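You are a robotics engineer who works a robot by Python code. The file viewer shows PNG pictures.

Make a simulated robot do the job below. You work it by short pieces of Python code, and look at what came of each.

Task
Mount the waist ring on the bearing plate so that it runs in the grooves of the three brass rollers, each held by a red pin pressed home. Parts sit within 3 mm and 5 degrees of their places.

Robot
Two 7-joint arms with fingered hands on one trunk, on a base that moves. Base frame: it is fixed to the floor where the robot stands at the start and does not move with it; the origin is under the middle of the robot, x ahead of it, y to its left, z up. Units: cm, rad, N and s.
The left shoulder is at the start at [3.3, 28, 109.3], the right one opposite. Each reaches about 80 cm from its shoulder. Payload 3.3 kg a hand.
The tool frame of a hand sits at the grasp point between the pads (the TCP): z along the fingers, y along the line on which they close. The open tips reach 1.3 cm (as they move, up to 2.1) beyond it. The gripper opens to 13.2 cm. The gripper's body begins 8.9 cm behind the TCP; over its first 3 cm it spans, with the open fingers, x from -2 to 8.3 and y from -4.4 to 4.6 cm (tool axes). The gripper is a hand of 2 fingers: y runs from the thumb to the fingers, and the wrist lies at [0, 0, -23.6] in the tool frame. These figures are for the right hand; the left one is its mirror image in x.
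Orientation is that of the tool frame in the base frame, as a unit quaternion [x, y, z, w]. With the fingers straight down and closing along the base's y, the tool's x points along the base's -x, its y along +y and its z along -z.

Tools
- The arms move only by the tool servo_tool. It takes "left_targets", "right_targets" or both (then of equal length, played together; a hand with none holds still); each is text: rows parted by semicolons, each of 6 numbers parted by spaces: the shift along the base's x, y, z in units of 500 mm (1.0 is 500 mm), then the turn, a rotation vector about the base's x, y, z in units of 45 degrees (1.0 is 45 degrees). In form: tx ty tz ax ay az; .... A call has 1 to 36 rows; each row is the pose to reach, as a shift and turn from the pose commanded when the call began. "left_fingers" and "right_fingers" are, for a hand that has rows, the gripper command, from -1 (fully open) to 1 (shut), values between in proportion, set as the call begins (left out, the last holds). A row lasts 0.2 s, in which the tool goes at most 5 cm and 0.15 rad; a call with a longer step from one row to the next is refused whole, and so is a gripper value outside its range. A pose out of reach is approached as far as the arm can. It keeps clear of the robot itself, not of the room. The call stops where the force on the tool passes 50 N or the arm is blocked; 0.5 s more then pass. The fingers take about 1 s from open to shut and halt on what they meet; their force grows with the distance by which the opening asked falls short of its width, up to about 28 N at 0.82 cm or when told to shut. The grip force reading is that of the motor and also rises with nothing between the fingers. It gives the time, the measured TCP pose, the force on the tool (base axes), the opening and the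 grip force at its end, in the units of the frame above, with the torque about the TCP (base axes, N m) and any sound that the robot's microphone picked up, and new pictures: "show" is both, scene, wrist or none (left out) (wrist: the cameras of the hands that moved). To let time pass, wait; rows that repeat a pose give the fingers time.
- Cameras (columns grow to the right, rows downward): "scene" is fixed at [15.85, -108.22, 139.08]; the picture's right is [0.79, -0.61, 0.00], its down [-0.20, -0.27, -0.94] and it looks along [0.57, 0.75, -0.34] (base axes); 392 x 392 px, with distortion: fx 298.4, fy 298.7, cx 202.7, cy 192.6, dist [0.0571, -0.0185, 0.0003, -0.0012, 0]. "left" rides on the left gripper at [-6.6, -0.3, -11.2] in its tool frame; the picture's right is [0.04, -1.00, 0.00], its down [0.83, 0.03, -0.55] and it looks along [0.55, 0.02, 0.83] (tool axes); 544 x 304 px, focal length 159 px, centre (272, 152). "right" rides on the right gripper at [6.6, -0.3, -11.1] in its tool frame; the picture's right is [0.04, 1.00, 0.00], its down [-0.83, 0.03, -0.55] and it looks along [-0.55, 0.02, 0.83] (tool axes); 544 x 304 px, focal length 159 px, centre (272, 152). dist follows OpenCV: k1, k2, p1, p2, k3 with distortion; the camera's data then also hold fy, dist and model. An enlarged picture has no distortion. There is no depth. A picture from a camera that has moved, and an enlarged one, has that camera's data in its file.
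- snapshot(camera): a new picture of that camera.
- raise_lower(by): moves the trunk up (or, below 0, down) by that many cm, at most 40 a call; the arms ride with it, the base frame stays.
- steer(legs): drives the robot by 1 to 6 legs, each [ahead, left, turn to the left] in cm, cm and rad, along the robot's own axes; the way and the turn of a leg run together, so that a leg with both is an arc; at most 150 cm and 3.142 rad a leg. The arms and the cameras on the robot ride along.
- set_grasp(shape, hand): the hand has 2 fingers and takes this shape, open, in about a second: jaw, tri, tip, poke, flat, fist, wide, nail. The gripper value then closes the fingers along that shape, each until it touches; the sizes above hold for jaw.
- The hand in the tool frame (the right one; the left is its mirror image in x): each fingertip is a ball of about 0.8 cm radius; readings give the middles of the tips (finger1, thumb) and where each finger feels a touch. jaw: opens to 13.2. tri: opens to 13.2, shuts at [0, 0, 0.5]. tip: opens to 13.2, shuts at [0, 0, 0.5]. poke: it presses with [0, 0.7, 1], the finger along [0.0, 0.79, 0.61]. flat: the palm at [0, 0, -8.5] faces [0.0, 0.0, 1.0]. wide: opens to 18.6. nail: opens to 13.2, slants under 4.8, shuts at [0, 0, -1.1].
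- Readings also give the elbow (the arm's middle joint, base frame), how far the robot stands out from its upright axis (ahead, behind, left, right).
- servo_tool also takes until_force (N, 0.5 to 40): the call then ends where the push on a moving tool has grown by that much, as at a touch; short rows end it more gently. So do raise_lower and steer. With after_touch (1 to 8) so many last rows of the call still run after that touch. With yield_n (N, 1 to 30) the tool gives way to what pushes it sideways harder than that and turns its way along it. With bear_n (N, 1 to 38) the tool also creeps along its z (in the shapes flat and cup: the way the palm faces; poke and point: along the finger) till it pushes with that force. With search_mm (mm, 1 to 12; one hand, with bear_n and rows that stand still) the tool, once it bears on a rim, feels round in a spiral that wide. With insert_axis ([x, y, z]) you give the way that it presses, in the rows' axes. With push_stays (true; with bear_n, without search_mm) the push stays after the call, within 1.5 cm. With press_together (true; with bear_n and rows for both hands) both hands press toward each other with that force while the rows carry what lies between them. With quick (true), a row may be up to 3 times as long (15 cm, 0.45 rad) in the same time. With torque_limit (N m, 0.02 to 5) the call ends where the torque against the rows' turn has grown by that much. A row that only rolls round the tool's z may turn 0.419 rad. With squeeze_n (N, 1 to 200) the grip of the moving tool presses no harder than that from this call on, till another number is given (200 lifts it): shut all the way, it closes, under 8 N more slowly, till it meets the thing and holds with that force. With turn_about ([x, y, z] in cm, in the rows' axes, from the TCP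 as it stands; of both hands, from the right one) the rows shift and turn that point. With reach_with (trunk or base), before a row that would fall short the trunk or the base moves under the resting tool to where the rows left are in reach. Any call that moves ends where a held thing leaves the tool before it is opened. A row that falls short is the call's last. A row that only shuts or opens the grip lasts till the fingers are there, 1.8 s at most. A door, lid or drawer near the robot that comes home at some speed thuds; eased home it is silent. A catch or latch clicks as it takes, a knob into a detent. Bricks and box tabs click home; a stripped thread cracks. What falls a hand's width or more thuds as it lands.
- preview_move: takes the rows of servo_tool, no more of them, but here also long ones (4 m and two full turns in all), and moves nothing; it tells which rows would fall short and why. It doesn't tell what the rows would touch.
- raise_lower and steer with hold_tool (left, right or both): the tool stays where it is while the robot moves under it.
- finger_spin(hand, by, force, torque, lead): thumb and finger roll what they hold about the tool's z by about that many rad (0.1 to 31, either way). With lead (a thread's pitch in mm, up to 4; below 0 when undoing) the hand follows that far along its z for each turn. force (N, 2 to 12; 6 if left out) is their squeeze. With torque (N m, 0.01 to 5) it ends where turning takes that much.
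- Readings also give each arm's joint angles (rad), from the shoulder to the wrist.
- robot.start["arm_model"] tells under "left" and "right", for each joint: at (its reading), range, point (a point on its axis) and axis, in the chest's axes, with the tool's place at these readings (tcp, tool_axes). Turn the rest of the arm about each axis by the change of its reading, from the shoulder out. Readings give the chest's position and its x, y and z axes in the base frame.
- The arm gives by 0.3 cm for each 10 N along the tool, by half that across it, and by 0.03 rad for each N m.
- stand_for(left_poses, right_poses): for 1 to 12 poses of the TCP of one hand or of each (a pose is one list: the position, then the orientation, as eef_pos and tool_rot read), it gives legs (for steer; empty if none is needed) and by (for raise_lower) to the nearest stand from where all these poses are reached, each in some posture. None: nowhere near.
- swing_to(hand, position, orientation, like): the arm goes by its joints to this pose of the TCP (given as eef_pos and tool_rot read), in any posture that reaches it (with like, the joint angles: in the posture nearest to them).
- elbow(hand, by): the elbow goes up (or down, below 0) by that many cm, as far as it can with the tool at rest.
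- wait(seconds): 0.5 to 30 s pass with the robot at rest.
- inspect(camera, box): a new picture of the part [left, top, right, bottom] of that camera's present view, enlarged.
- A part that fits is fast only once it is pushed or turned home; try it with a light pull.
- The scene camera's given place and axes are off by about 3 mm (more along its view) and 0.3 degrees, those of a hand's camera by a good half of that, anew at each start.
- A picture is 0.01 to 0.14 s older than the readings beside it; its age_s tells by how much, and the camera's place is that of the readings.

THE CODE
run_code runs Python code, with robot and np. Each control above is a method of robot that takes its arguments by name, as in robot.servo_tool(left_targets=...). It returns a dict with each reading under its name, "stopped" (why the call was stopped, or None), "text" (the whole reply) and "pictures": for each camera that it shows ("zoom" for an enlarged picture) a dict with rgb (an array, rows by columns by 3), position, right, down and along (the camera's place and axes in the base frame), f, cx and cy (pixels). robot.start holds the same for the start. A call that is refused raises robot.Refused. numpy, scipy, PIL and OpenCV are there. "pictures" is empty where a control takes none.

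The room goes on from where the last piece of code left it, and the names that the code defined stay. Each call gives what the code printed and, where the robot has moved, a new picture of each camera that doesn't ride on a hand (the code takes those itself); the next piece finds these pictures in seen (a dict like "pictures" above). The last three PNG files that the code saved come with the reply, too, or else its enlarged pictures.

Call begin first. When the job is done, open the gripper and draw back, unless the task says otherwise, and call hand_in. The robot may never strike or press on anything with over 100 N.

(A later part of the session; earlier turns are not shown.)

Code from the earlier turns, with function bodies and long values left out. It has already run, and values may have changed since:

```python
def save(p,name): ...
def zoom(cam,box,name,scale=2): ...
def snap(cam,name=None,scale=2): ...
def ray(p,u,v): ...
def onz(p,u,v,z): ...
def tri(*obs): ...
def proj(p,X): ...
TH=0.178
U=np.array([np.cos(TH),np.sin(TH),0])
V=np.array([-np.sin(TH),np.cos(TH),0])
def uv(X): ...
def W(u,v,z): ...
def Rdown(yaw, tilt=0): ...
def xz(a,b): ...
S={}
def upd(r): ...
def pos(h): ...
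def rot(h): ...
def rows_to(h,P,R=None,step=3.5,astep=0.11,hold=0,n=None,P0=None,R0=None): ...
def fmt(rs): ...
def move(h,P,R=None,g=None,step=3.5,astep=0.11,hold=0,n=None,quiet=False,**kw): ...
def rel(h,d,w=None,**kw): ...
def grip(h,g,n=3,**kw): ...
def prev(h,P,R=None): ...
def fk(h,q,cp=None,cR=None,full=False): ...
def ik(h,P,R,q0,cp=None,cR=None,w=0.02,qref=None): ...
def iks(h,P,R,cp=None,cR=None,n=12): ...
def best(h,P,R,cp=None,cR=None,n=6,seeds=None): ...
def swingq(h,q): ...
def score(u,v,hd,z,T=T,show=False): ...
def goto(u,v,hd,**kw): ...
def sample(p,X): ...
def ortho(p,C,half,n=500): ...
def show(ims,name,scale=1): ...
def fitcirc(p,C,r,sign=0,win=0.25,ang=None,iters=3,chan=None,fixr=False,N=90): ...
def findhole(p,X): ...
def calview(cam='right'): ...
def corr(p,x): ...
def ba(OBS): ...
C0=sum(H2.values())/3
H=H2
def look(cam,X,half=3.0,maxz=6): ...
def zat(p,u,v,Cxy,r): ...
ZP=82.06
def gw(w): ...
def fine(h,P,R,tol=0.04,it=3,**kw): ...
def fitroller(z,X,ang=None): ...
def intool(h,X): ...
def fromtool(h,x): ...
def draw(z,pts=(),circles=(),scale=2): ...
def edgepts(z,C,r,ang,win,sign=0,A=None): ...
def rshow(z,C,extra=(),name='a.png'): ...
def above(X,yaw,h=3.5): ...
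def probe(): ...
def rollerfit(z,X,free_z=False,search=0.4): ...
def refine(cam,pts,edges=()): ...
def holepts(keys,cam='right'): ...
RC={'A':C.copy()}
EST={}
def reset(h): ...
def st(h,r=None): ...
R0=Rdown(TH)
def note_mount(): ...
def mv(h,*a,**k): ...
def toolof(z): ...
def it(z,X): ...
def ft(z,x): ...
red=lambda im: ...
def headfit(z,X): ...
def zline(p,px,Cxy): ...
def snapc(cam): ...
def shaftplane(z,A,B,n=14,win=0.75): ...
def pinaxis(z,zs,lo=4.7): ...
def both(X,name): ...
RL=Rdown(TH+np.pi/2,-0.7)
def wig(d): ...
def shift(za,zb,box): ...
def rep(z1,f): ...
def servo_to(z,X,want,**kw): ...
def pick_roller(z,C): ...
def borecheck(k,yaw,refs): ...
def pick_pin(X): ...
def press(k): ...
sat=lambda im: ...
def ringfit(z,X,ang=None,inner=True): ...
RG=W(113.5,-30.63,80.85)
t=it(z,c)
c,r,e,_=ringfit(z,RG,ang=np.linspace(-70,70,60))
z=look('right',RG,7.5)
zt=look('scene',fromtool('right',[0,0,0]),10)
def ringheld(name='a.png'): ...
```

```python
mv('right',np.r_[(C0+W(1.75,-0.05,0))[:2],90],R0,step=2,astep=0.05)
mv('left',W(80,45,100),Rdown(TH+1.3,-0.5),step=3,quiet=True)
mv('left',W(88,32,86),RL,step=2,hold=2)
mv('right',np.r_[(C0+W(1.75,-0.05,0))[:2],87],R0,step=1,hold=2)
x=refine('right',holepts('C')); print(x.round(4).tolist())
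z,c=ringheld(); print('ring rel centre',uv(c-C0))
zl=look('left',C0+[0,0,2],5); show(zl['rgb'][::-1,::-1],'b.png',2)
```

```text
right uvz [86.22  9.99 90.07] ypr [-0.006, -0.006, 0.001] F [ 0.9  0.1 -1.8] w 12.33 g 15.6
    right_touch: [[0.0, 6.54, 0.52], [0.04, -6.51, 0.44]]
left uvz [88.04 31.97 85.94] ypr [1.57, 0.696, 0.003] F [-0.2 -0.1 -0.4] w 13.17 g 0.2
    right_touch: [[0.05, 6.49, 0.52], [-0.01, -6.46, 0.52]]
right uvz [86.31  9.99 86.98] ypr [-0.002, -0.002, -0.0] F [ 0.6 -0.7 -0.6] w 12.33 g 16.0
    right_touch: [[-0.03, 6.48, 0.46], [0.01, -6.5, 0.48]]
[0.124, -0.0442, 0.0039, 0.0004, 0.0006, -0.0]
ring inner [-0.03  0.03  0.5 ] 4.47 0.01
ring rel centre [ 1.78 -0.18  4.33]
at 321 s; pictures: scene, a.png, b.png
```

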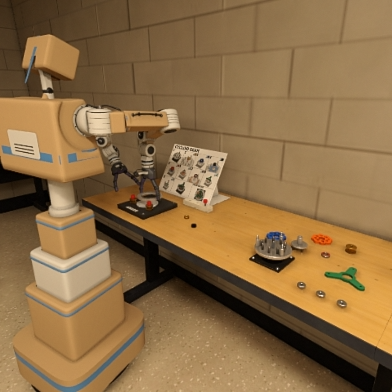

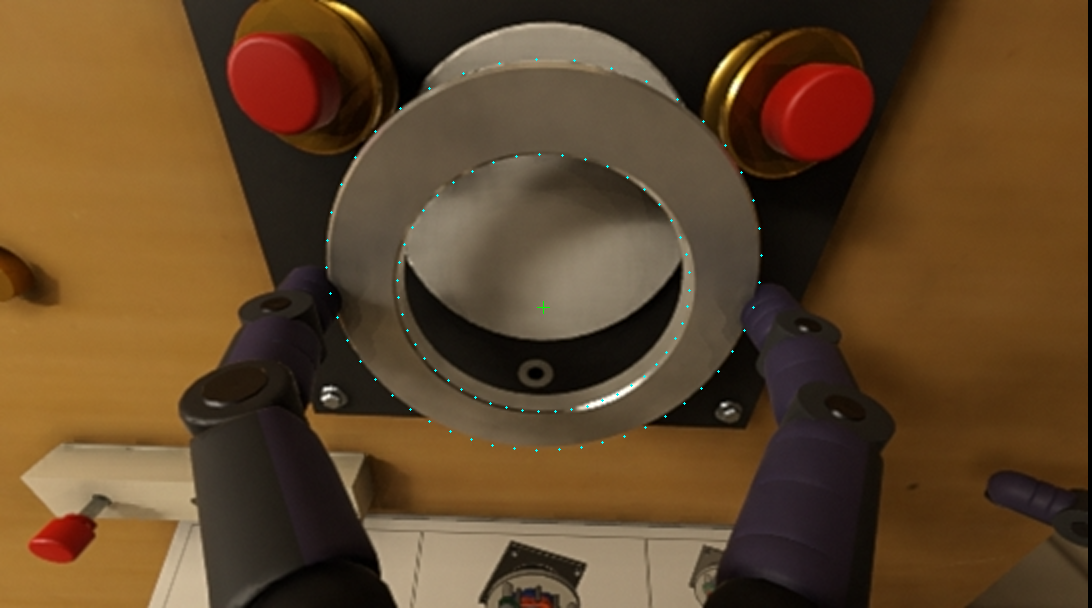

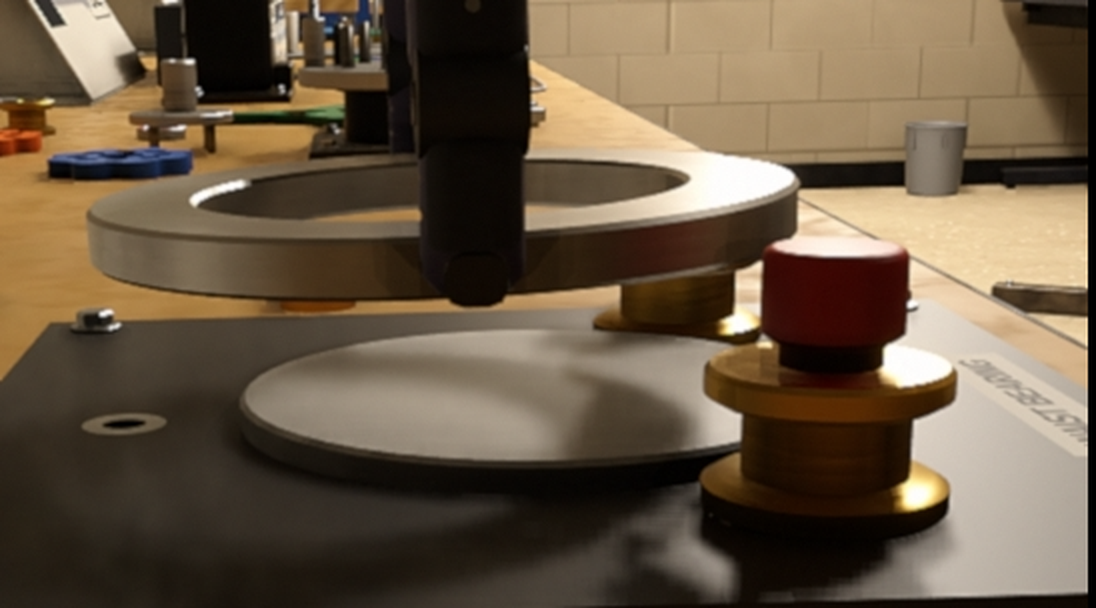

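```python
mv('right',d=[0,0.1,-2.2],step=0.3,until_force=3,filt=False)
r=mv('right',d=[0,0,-1.2],step=0.08,until_force=3,filt=False)
z,c=ringheld(); print('ring rel centre',uv(c-C0))
zl=look('left',C0+[0,0,2],5); show(zl['rgb'][::-1,::-1],'b.png',2)
```

```text
right uvz [86.21 10.17 84.67] ypr [0.0, -0.002, -0.0] F [ 0.5 -0.5 -1.1] w 12.33 g 16.0
    right_touch: [[-0.01, 6.51, 0.5], [-0.03, -6.48, 0.55]]
right uvz [86.34 10.07 83.97] ypr [0.0, -0.002, -0.0] F [ 0.3 -0.9 -0.6] w 12.33 g 16.1
    right_touch: [[0.02, 6.45, 0.44], [0.02, -6.51, 0.52]]
    stopped in row 12 (right hand): the force on the tool changed by as much as was asked; the commanded pose now lies on the row's line, as far along as the tool got
ring inner [-0.11  0.12  0.5 ] 4.57 0.012
ring rel centre [1.75 0.17 1.44]
at 326 s; pictures: scene, a.png, b.png
```

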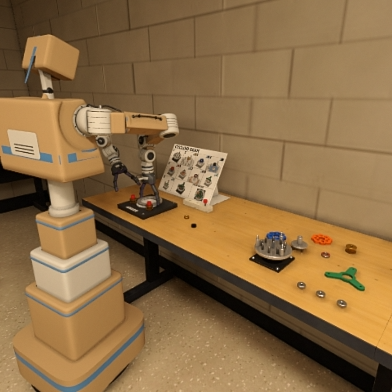

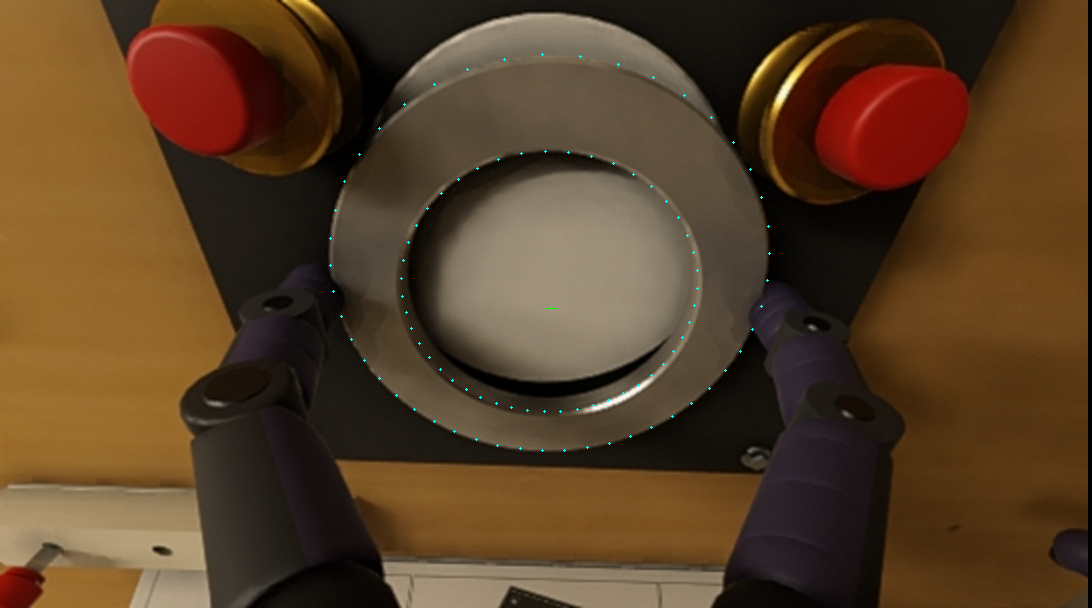

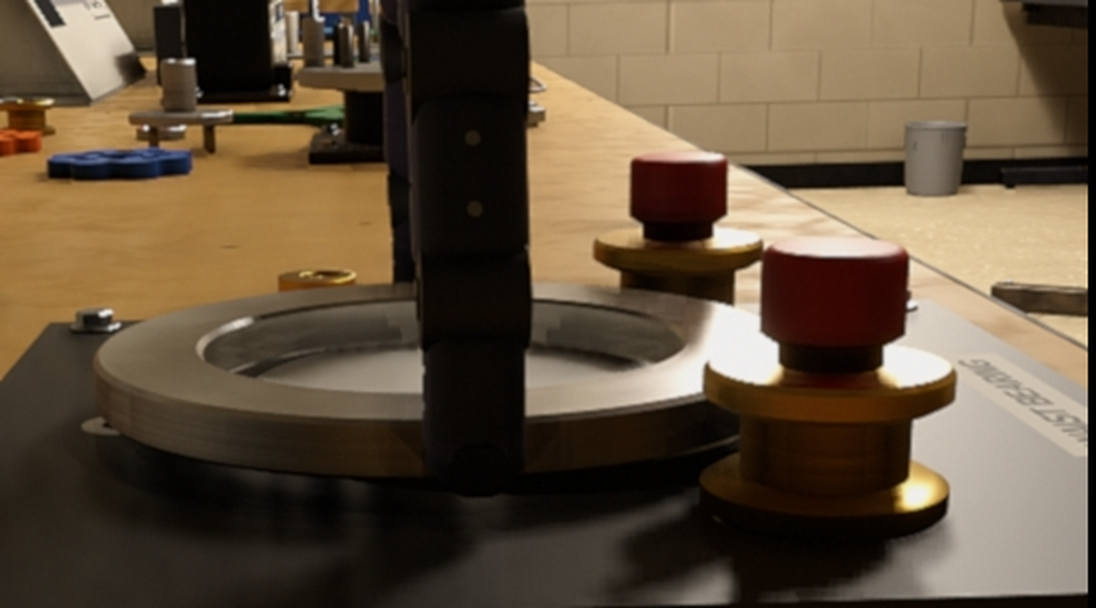

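```python
r=mv('right',d=[-1.0,-0.08,0],step=0.1,until_force=4,filt=False)
if not r['stopped']: r=mv('right',d=[-1.0,0,0],step=0.06,until_force=4,filt=False)
r=upd(robot.wait(seconds=0.5)); st('right',r)
z,c=ringheld(); print('ring rel centre',uv(c-C0))
zl=look('left',C0+[0,0,2],5); show(zl['rgb'][::-1,::-1],'b.png',2)
```

```text
right uvz [85.29 10.18 84.13] ypr [0.0, -0.002, -0.0] F [-0.3 -0.2 -2.2] w 12.33 g 15.8
    right_touch: [[0.0, 6.46, 0.51], [0.04, -6.51, 0.57]]
right uvz [84.38 10.01 84.12] ypr [-0.002, -0.002, -0.0] F [ 1.4 -0.5 -2. ] w 12.33 g 15.5
    right_touch: [[0.04, 6.55, 0.55], [-0.01, -6.52, 0.51]]
right uvz [84.36 10.   84.12] ypr [-0.002, -0.002, -0.0] F [ 2.8 -0.  -1.5] w 12.33 g 15.6
    right_touch: [[0.01, 6.54, 0.49], [-0.01, -6.49, 0.5]]
ring inner [-0.16  0.12  0.5 ] 4.59 0.012
ring rel centre [-0.12  0.11  1.59]
at 333 s; pictures: scene, a.png, b.png
```

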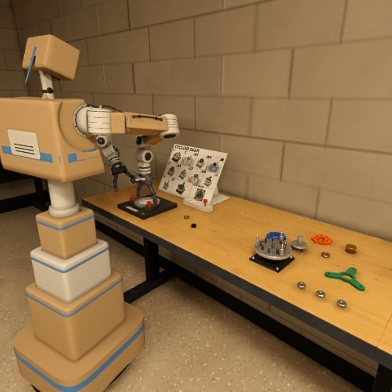

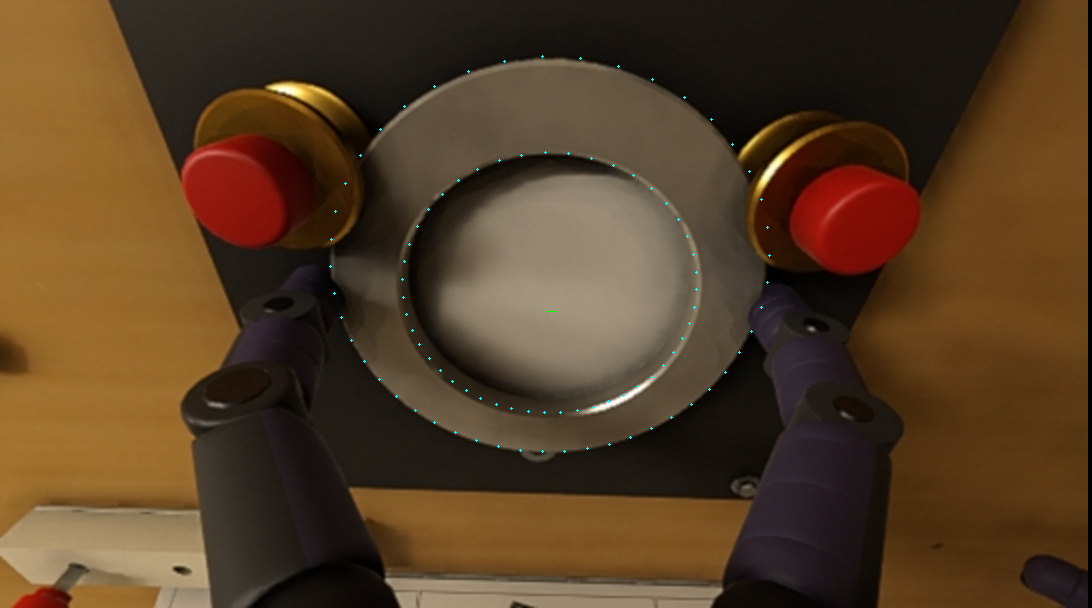

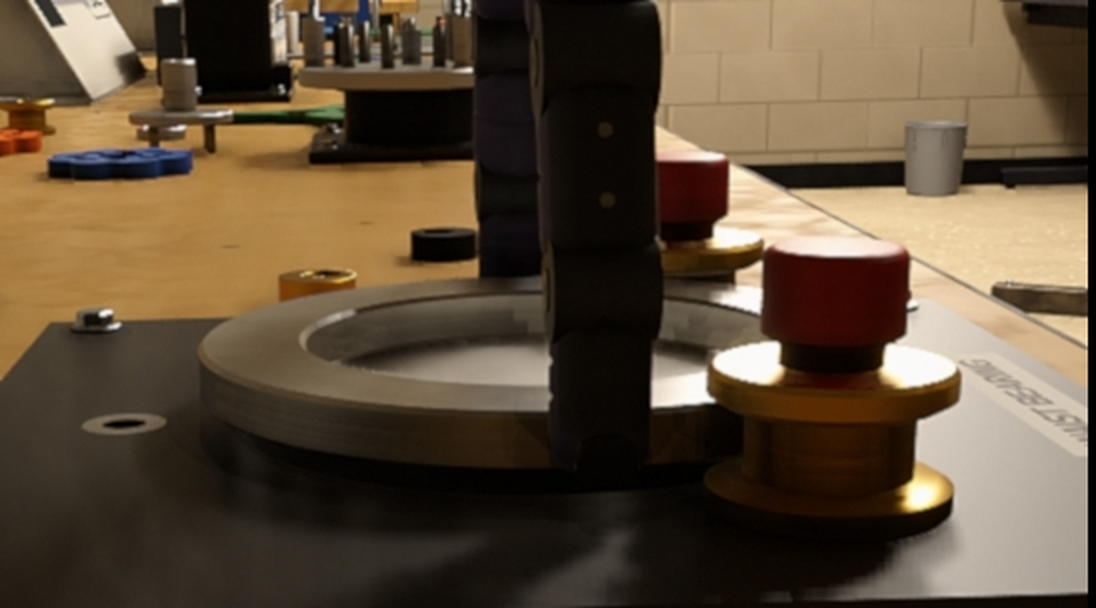

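```python
mv('right',d=[0.1,0,-0.15],n=3,filt=False,hold=2)
grip('right',-0.42,n=4); grip('right',-0.62,n=3)
mv('right',d=[0.5,0,5],step=0.8)
r=upd(robot.set_grasp(shape='jaw',hand='right')); reset('right')
mv('right',W(88,10,91),R0,hold=2)
x=refine('right',holepts('C')); z=corr(look('right',C0+[0,0,1.4],8.5),x)
c,r,e,_=fitcirc(z,C0+[0,0,1.42],6.5,0,0.4,ang=np.linspace(-80,80,70),iters=4); print('outer',uv(c-C0),r,e)
c2,r,e,_=fitcirc(z,C0+[0,0,1.42],4.5,0,0.3,ang=np.linspace(80,280,70),iters=4); print('inner',uv(c2-C0),r,e)
show(draw(z,[c],[(C0+[0,0,1.42],6.5),(C0+[0,0,1.42],4.5)]),'a.png')
zl=look('left',C0+[0,0,2],5); show(zl['rgb'][::-1,::-1],'b.png',2)
```

```text
right uvz [84.32 10.05 84.08] ypr [-0.002, 0.0, 0.0] F [-0.9 -1.3  4.4] w 12.33 g 16.2
    right_touch: [[0.0, 6.52, 0.49], [-0.05, -6.44, 0.33]]
right uvz [84.24  9.95 84.12] ypr [0.0, -0.002, -0.0] F [-0.1 -0.1  0.4] w 13.0 g 0.0
right uvz [84.24  9.94 84.12] ypr [0.0, -0.002, -0.0] F [0.1 0.2 0.6] w 14.88 g 0.0
right uvz [84.78 10.06 88.99] ypr [0.0, -0.002, -0.0] F [-0.2 -0.6  0.1] w 14.88 g 0.2
right uvz [87.99 10.06 91.11] ypr [-0.002, 0.006, 0.001] F [-0.4  0.1  0.6] w 13.2 g 0.1
hole C not seen 0.5853027105331421 0.0037688032727512533
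outer [-0.22 -0.03  1.42] 6.540818882629827 0.011779752729554449
inner [-0.05  0.01  1.42] 4.621194511878633 0.01944629004690368
at 341 s; pictures: scene, a.png, b.png
```

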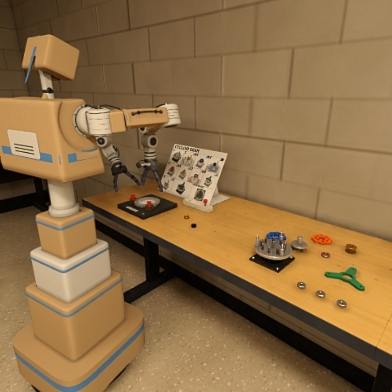

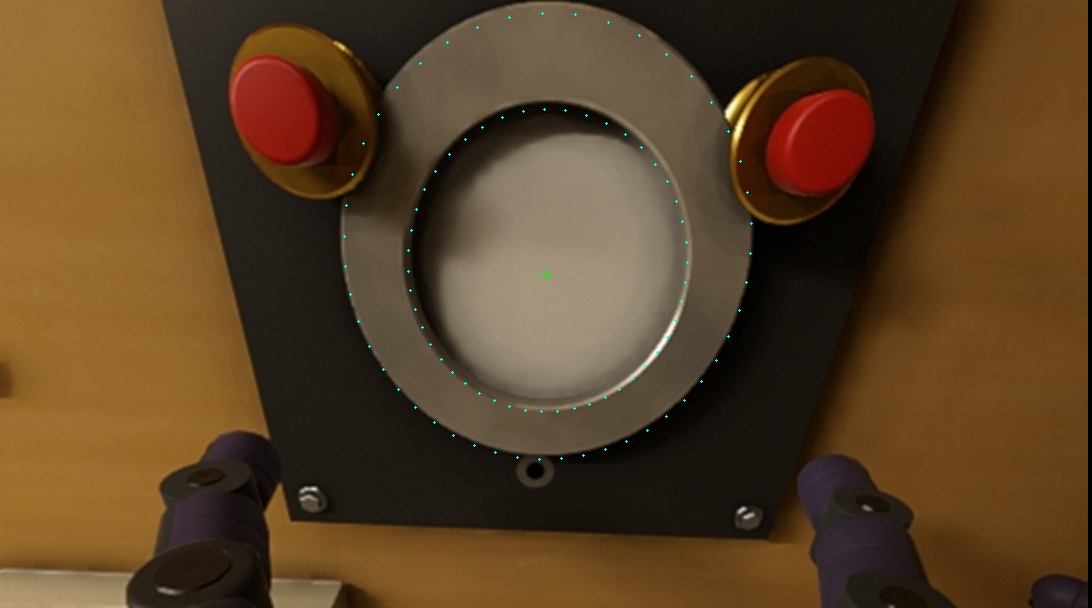

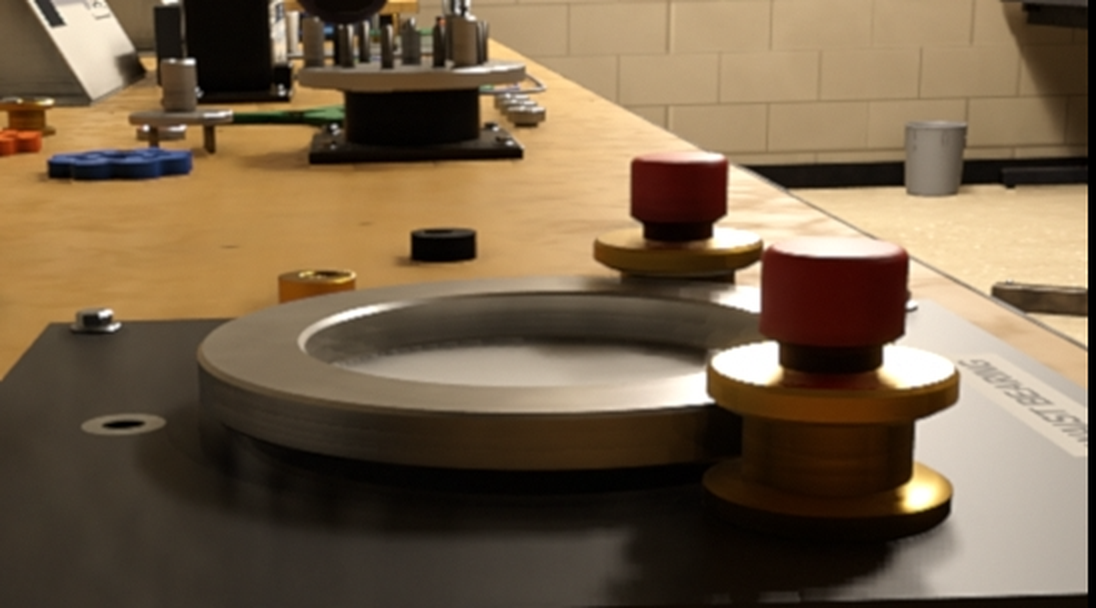

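```python
mv('left',W(82,38,96),RL,step=2.5,quiet=True)
mv('left',W(70,52,108),Rdown(TH+1.0,-0.2),quiet=True)
mv('right',W(84,-10,99),Rdown(TH-0.2),g=gw(5.6))
goto(48.5,-60,0.55); reset('right'); reset('left'); st('right')
R3=W(108.6,-82.7,82.3)
mv('right',R3+W(-3,0,10),R0,hold=2); print(S['right_joint angles'])
snap('right','a.png')
```

```text
right uvz [ 84.1  -10.06  98.88] ypr [-0.2, 0.006, -0.004] F [-0.9 -0.3  0.4] w 4.77 g 0.0
base [ 48.36 -59.47   0.  ] 0.553 None
right uvz [ 93.75 -79.12  98.94] ypr [0.16, 0.005, -0.003] F [ 0.  -0.3  0. ] w 5.59 g 0.0
right uvz [105.66 -82.7   92.14] ypr [0.002, 0.0, -0.004] F [ 0.  -0.3 -0.8] w 5.59 g 0.1
[1.852, 1.086, -2.203, 1.525, -1.187, 0.14, 0.977]
at 355 s; pictures: scene, a.png
```

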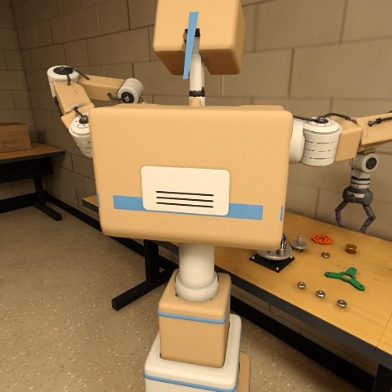

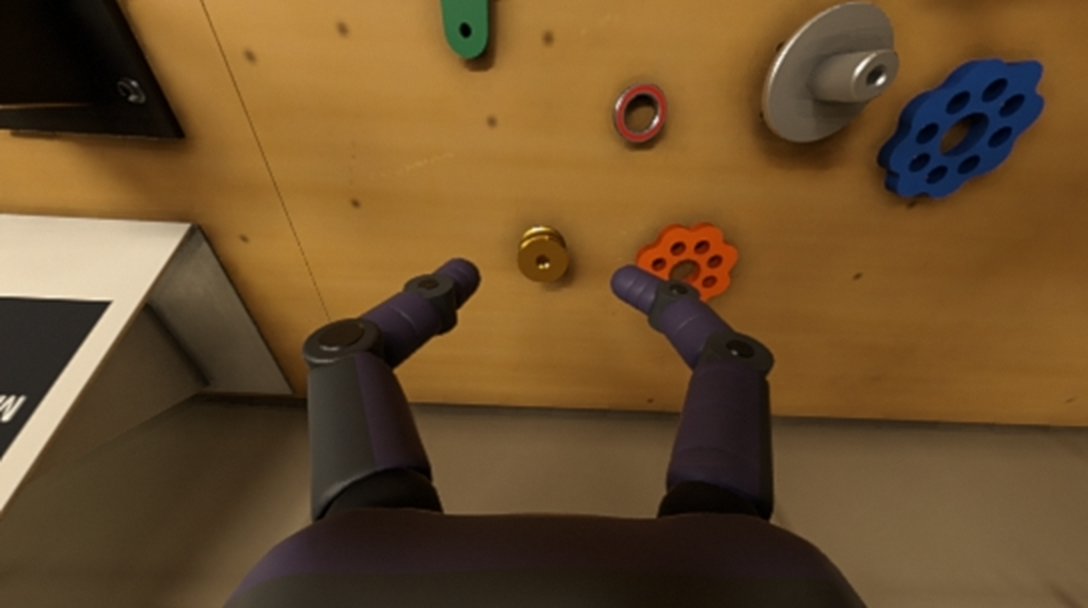

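```python
p=snapc('right'); R3=onz(p,543/2,262/2,82.3); print(uv(R3),'gear edge',uv(onz(p,637/2,260/2,80.6)))
mv('right',np.r_[R3[:2],86],R0,step=2,hold=2)
z=look('right',R3,3); C=rollerfit(z,R3,search=0.6); print(uv(C),it(z,C)); rshow(z,C,name='b.png')
assert np.abs(it(z,C)[:2]).max()<0.6
off=pick_roller(z,C)
```

```text
[109.15 -82.76  82.3 ] gear edge [109.49 -75.29  80.6 ]
right uvz [109.15 -82.78  86.  ] ypr [0.002, -0.0, 0.002] F [ 0.1  0.4 -0.7] w 5.59 g 0.0
[109.38 -82.91  82.3 ] [-0.08  0.02  3.85]
right uvz [109.11 -83.02  81.49] ypr [0.002, -0.0, 0.002] F [ 0.   0.2 -0.7] w 5.59 g 0.0
in tool [-0.08  0.07 -0.71]
right uvz [109.12 -83.03  81.54] ypr [-0.002, -0.002, 0.002] F [-0.8 -0.3  0.5] w 2.81 g 10.3
    right_touch: [[-0.12, 1.91, 0.61], [-0.02, -1.82, 0.04]]
right uvz [109.17 -82.85  84.54] ypr [-0.002, -0.002, 0.002] F [-0.2 -1.  -1.5] w 2.81 g 10.2
    right_touch: [[-0.03, 1.91, 0.52], [-0.03, -1.73, 0.07]]
held [-0.09  0.18 -0.64]
at 363 s; pictures: scene, b.png, a.png
```

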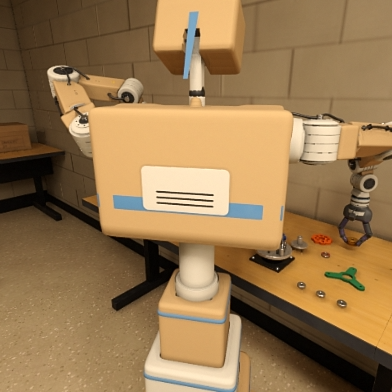

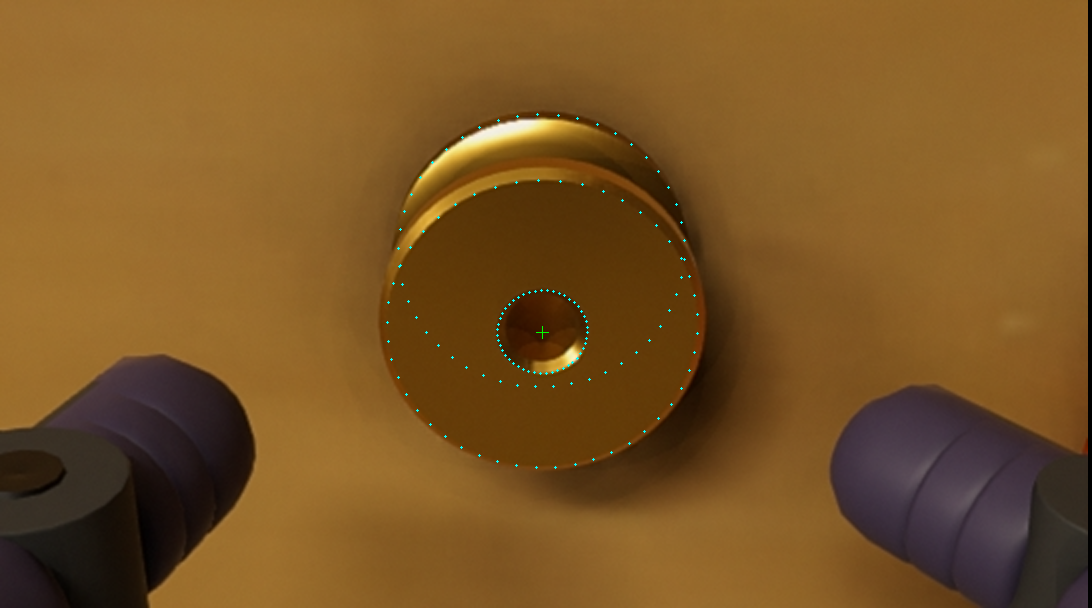

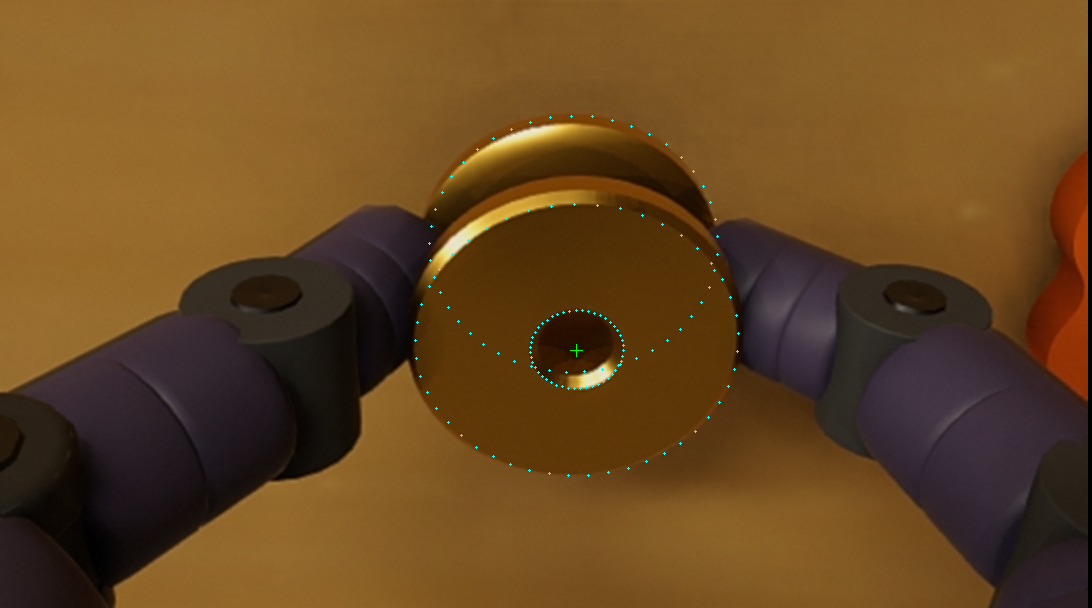

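```python
mv('right',W(107,-82.7,93),R0,step=2,quiet=True)
mv('right',W(95,-79,99),Rdown(TH+0.2),step=2.5)
goto(48,24,0.2); reset('right'); reset('left'); st('right')
mv('right',H['C']+W(1.1,-0.15,9),R0,step=2.5,hold=2)
mv('left',W(84,45,100),Rdown(TH+1.3,-0.5),step=3,quiet=True)
mv('left',W(91,29,86),RL,step=2,hold=2)
snap('right','a.png')
zl=look('left',H['C']+[0,0,1.5],3); show(zl['rgb'][::-1,::-1],'b.png',2)
```

```text
right uvz [ 95.01 -79.04  99.02] ypr [0.202, 0.003, -0.004] F [ 0.1 -0.2 -1.9] w 2.81 g 9.8
    right_touch: [[-0.1, 1.86, 0.41], [0.05, -1.66, 0.0]]
base [48.2  24.25  0.  ] 0.2 None
right uvz [ 85.07 -10.22  98.93] ypr [-0.152, 0.002, -0.002] F [-0.6 -0.4 -1.5] w 2.81 g 9.5
right uvz [93.6   9.53 91.33] ypr [-0.002, -0.002, 0.002] F [-0.1 -0.4 -1.1] w 2.81 g 10.1
    right_touch: [[-0.16, 1.85, 0.46], [-0.05, -1.68, 0.1]]
left uvz [90.94 28.95 86.01] ypr [1.572, 0.699, -0.001] F [ 0.   0.1 -0.4] w 13.17 g 0.0
    right_touch: [[-0.12, 1.89, 0.46], [-0.03, -1.74, 0.09]]
at 381 s; pictures: scene, a.png, b.png
```

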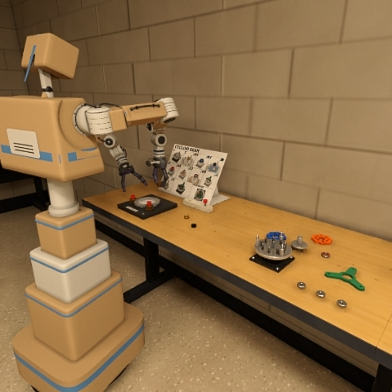

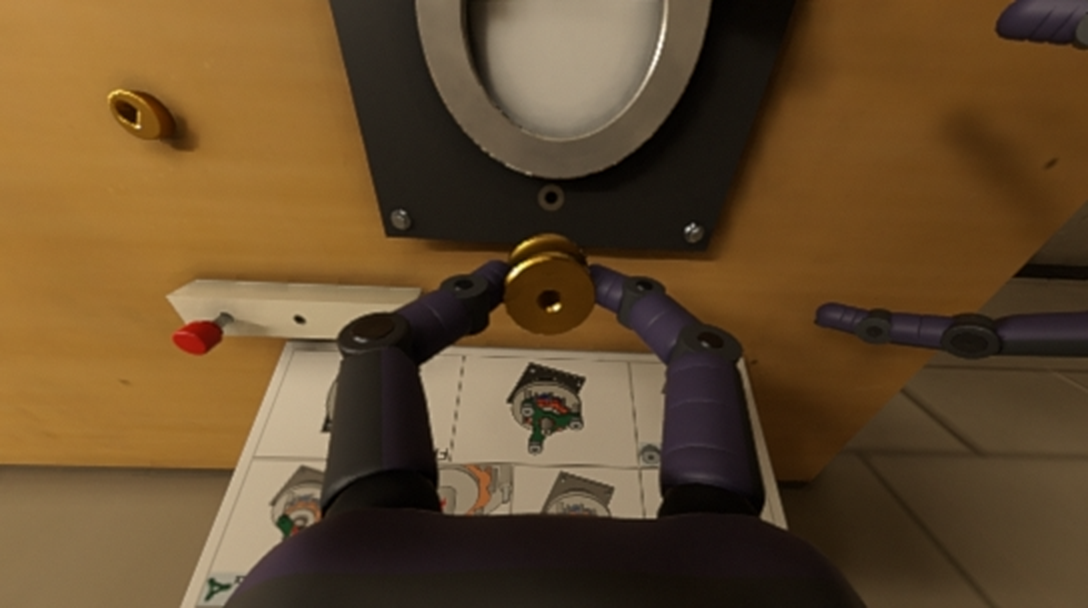

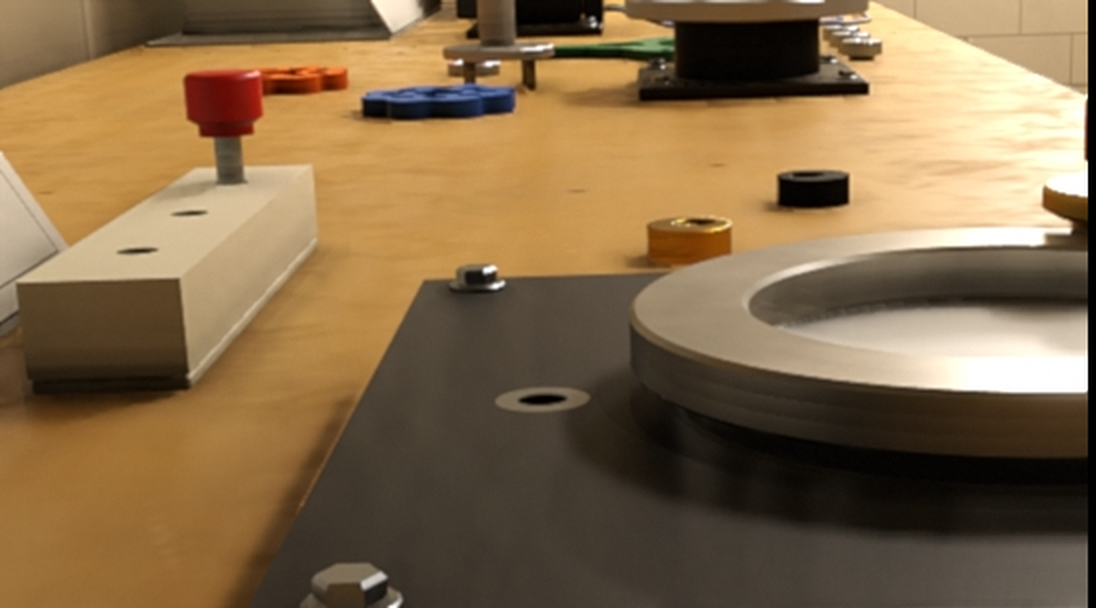

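```python
xl=refine('left',[(zl,np.array([544-543/2,304-399.5/2]),H['C'])]); print(xl.round(4).tolist())
zlC=corr(zl,xl); print(uv(onz(zlC,544-543/2,304-399.5/2,ZP)-H['C']))
x=refine('right',holepts('C')); z=corr(look('right',C0+W(2.5,0,1.5),6),x)
for zz in (83.46,83.56,83.66):
    c,r,e,_=fitcirc(z,np.r_[C0[:2],zz],6.5,0,0.4,ang=np.linspace(-75,75,70),iters=4); print('outer',uv(c-C0),round(r,3),round(e,3))
RGP,rr,e,_=fitcirc(z,np.r_[C0[:2],83.56],6.5,0,0.4,ang=np.linspace(-75,75,70),iters=4)
show(draw(z,[],[(RGP,rr)]),'a.png')
z=corr(look('right',fromtool('right',[0,0,0]),3),x); C=rollerfit(z,ft(z,off),True); print(it(z,C)); off=it(z,C)
servo_to(z,H['C']+W(1.1,0,2.28+0.6),off,step=1,until_force=3)
r=mv('right',d=[0,0,-1.0],step=0.08,until_force=3,filt=False)
def lview(X=H['C']+[0,0,1.5],name='b.png',marks=()):
    z=corr(look('left',X,3),xl); im=draw(z,list(marks)); show(np.ascontiguousarray(im[::-1,::-1]),name); return z
lview(marks=[H['C'],H['C']+[0,0,2.28]])
z=look('right',fromtool('right',[0,0,0]),4); C=rollerfit(z,np.r_[ft(z,off)[:2],ZP+2.28]); print(it(z,C),uv(C-H['C'])); rshow(z,C,[H['C']],'c.png')
```

```text
[-0.0611, 0.0934, 0.0012, -0.001, -0.0008, 0.0001]
[ 0.    0.03 -0.  ]
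outer [-0.17  0.01  1.4 ] 6.537 0.01
outer [-0.17  0.    1.5 ] 6.509 0.008
outer [-0.14  0.    1.6 ] 6.465 0.009
[-0.11  0.17 -0.67]
right uvz [93.25  9.94 84.15] ypr [-0.002, -0.002, 0.002] F [-0.2 -0.7 -1.8] w 2.84 g 9.6
    right_touch: [[-0.07, 1.84, 0.48], [-0.02, -1.77, 0.09]]
right uvz [93.45  9.93 83.77] ypr [-0.002, -0.002, 0.004] F [-0.8  0.7 -1.1] w 2.88 g 10.0
    right_touch: [[-0.19, 1.92, 0.74], [-0.01, -1.81, 0.14]]
    stopped in row 10 (right hand): the force on the tool changed by as much as was asked; the commanded pose now lies on the row's line, as far along as the tool got
[-0.16  0.13 -0.58] [1.13 0.1  2.28]
at 387 s; pictures: scene, a.png, b.png, c.png
```

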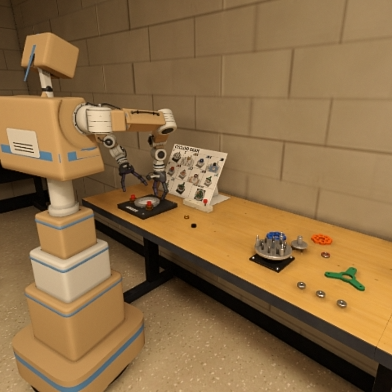

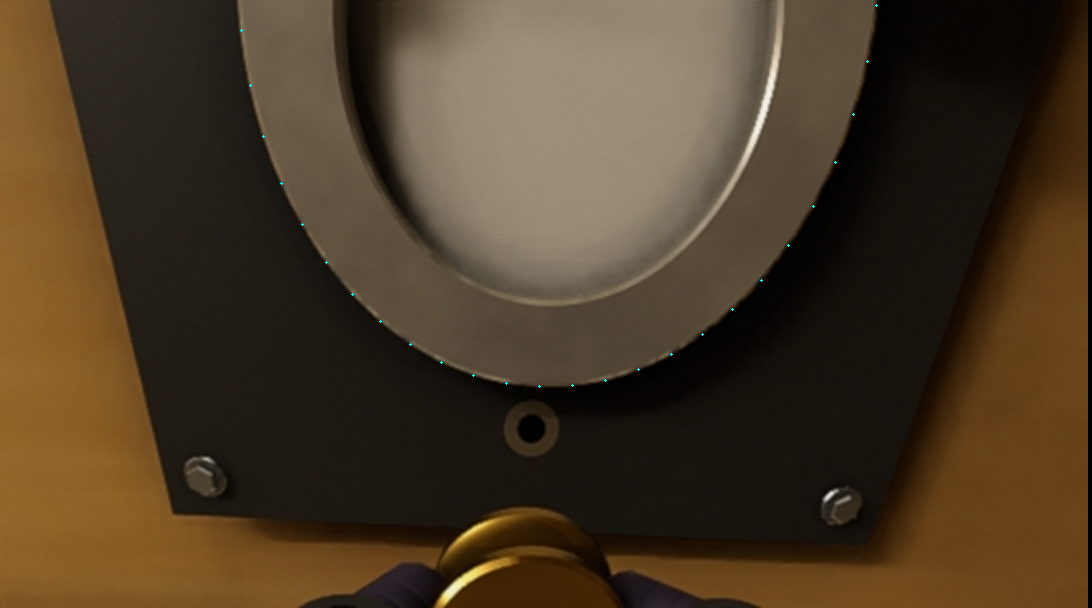

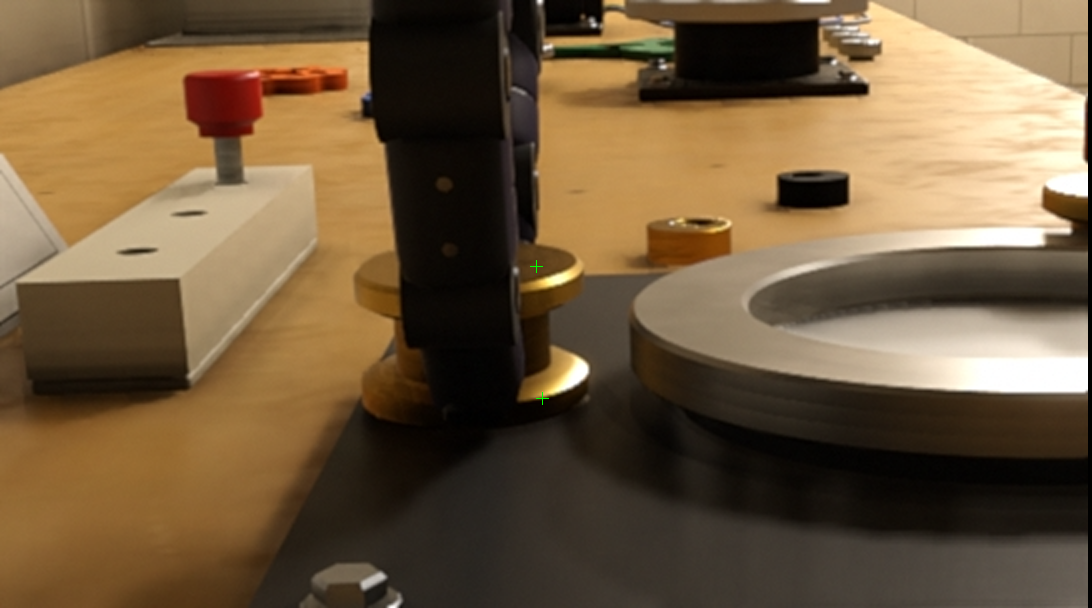

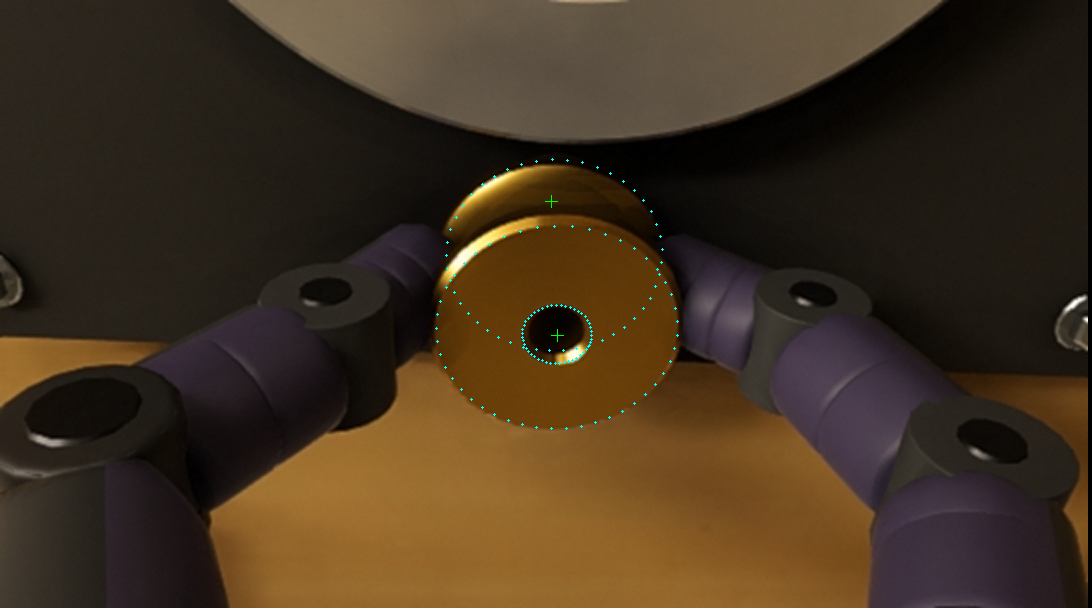

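```python
def ringref():
    z=look('right',RGP+W(5.2,0,0),3.5)
    ang=np.r_[np.linspace(-50,-22,14),np.linspace(22,50,14)]
    c,r,e,E=fitcirc(z,RGP,rr,0,0.3,ang=ang,iters=3,fixr=True)
    return c-RGP,e
dr,e=ringref(); print('ring seen off by',uv(dr),e,'roller',uv(C-H['C']-dr))
err=uv(C-H['C']-dr)
r=mv('right',d=[-1.1,-err[1],0.0],step=0.07,until_force=4,filt=False,hold=2)
dr,e=ringref(); z=look('right',fromtool('right',[0,0,0]),4); C=rollerfit(z,np.r_[ft(z,off)[:2],ZP+2.28]); print(uv(dr),e,'roller',uv(C-H['C']-dr)); rshow(z,C,[H['C']+dr],'a.png')
lview(marks=[H['C'],H['C']+[0,0,2.28],H['C']+W(1.9,0,2.0),H['C']+W(-1.9,0,2.0),H['C']+W(1.9,0,0.25)])
```

```text
ring seen off by [-0.08  0.    0.  ] 0.004646279343919701 roller [1.21 0.1  2.28]
right uvz [92.3   9.75 83.8 ] ypr [-0.002, -0.002, 0.004] F [ 2.1  0.  -1.7] w 2.88 g 10.2
    right_touch: [[-0.22, 1.91, 0.57], [-0.03, -1.82, 0.17]]
[-0.13 -0.08  0.  ] 0.005596441332526236 roller [ 0.1  -0.04  2.28]
at 391 s; pictures: scene, a.png, b.png
```

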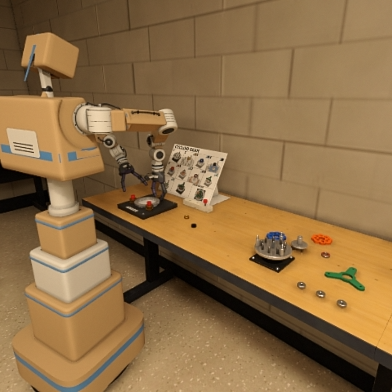

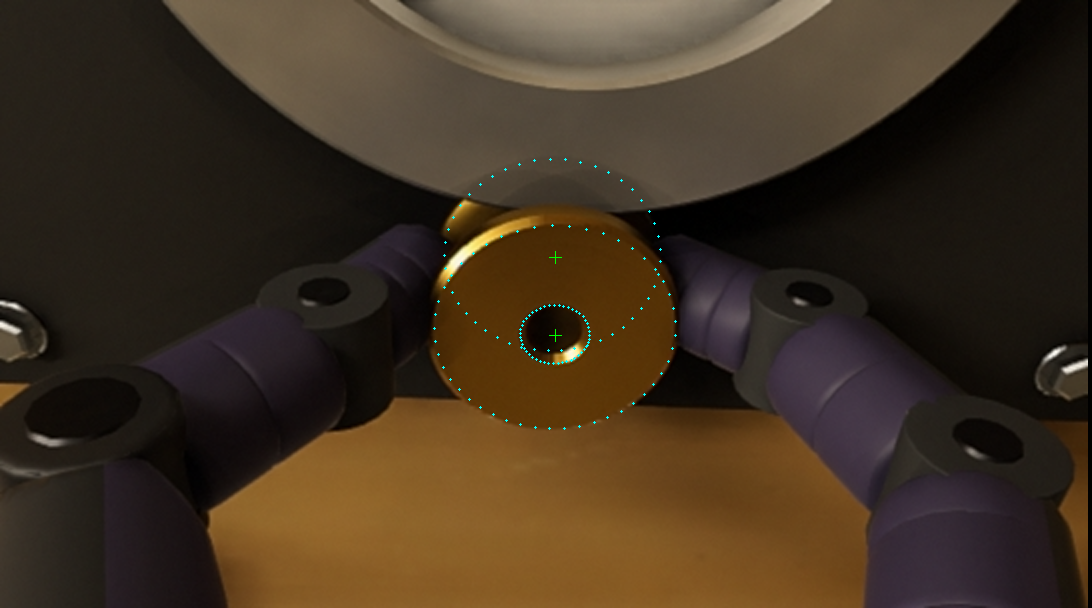

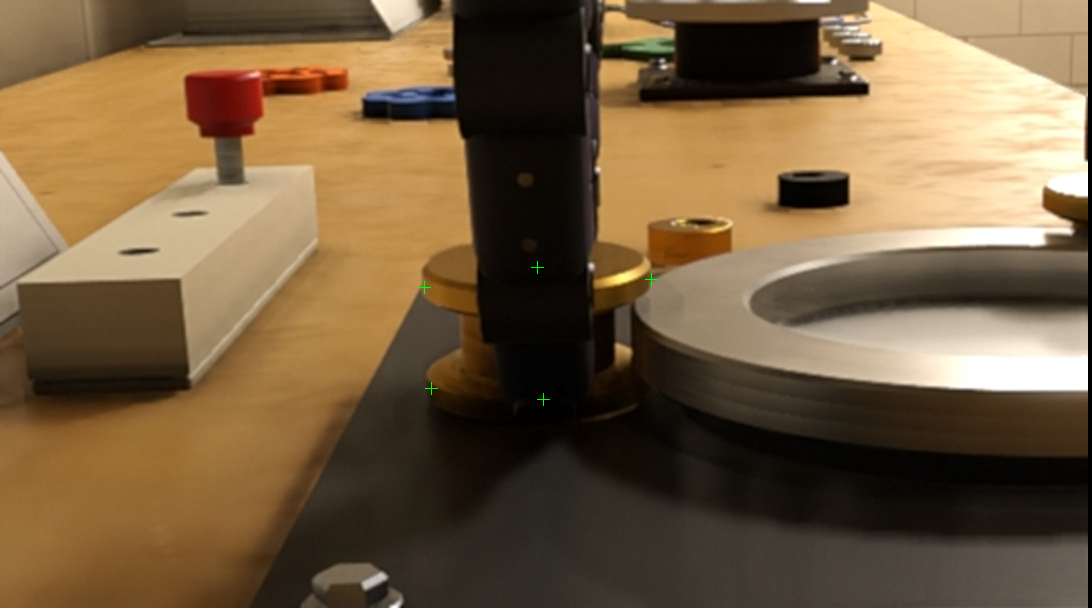

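```python
mv('right',d=[-0.05,0.02,0.0],n=2,filt=False,hold=2)
grip('right',gw(3.2),n=4); grip('right',gw(5.0),n=4)
mv('right',d=[0.2,0,4],step=1)
lview(marks=[H['C'],H['C']+[0,0,2.28],H['C']+W(1.9,0,2.0),H['C']+W(-1.9,0,2.0),H['C']+W(1.9,0,0.25)])
RC['C']=borecheck('C',0.0,'')
```

```text
right uvz [92.28  9.74 83.8 ] ypr [-0.002, -0.002, 0.004] F [ 0.6  0.5 -2. ] w 2.88 g 10.2
    right_touch: [[-0.18, 1.92, 0.63], [0.05, -1.74, 0.08]]
right uvz [92.25  9.72 83.81] ypr [-0.002, -0.002, 0.002] F [-0.6 -0.4 -0.3] w 3.29 g 0.1
    right_touch: [[0.0, 1.93, 0.46], [0.0, -1.8, -0.23]]
right uvz [92.25  9.74 83.83] ypr [-0.002, -0.002, 0.002] F [ 0.4 -0.5 -0.1] w 5.1 g 0.1
right uvz [92.35  9.8  87.77] ypr [-0.002, -0.002, 0.004] F [-0.8 -0.4 -0.3] w 5.1 g 0.2
right uvz [99.08 10.11 88.35] ypr [-0.002, 0.004, -0.002] F [-0.3  0.1  0.4] w 8.84 g 0.1
err [ 0.08 -0.18  2.28] cam [-0.17  0.01 15.31]
at 397 s; pictures: scene, b.png, a.png
```

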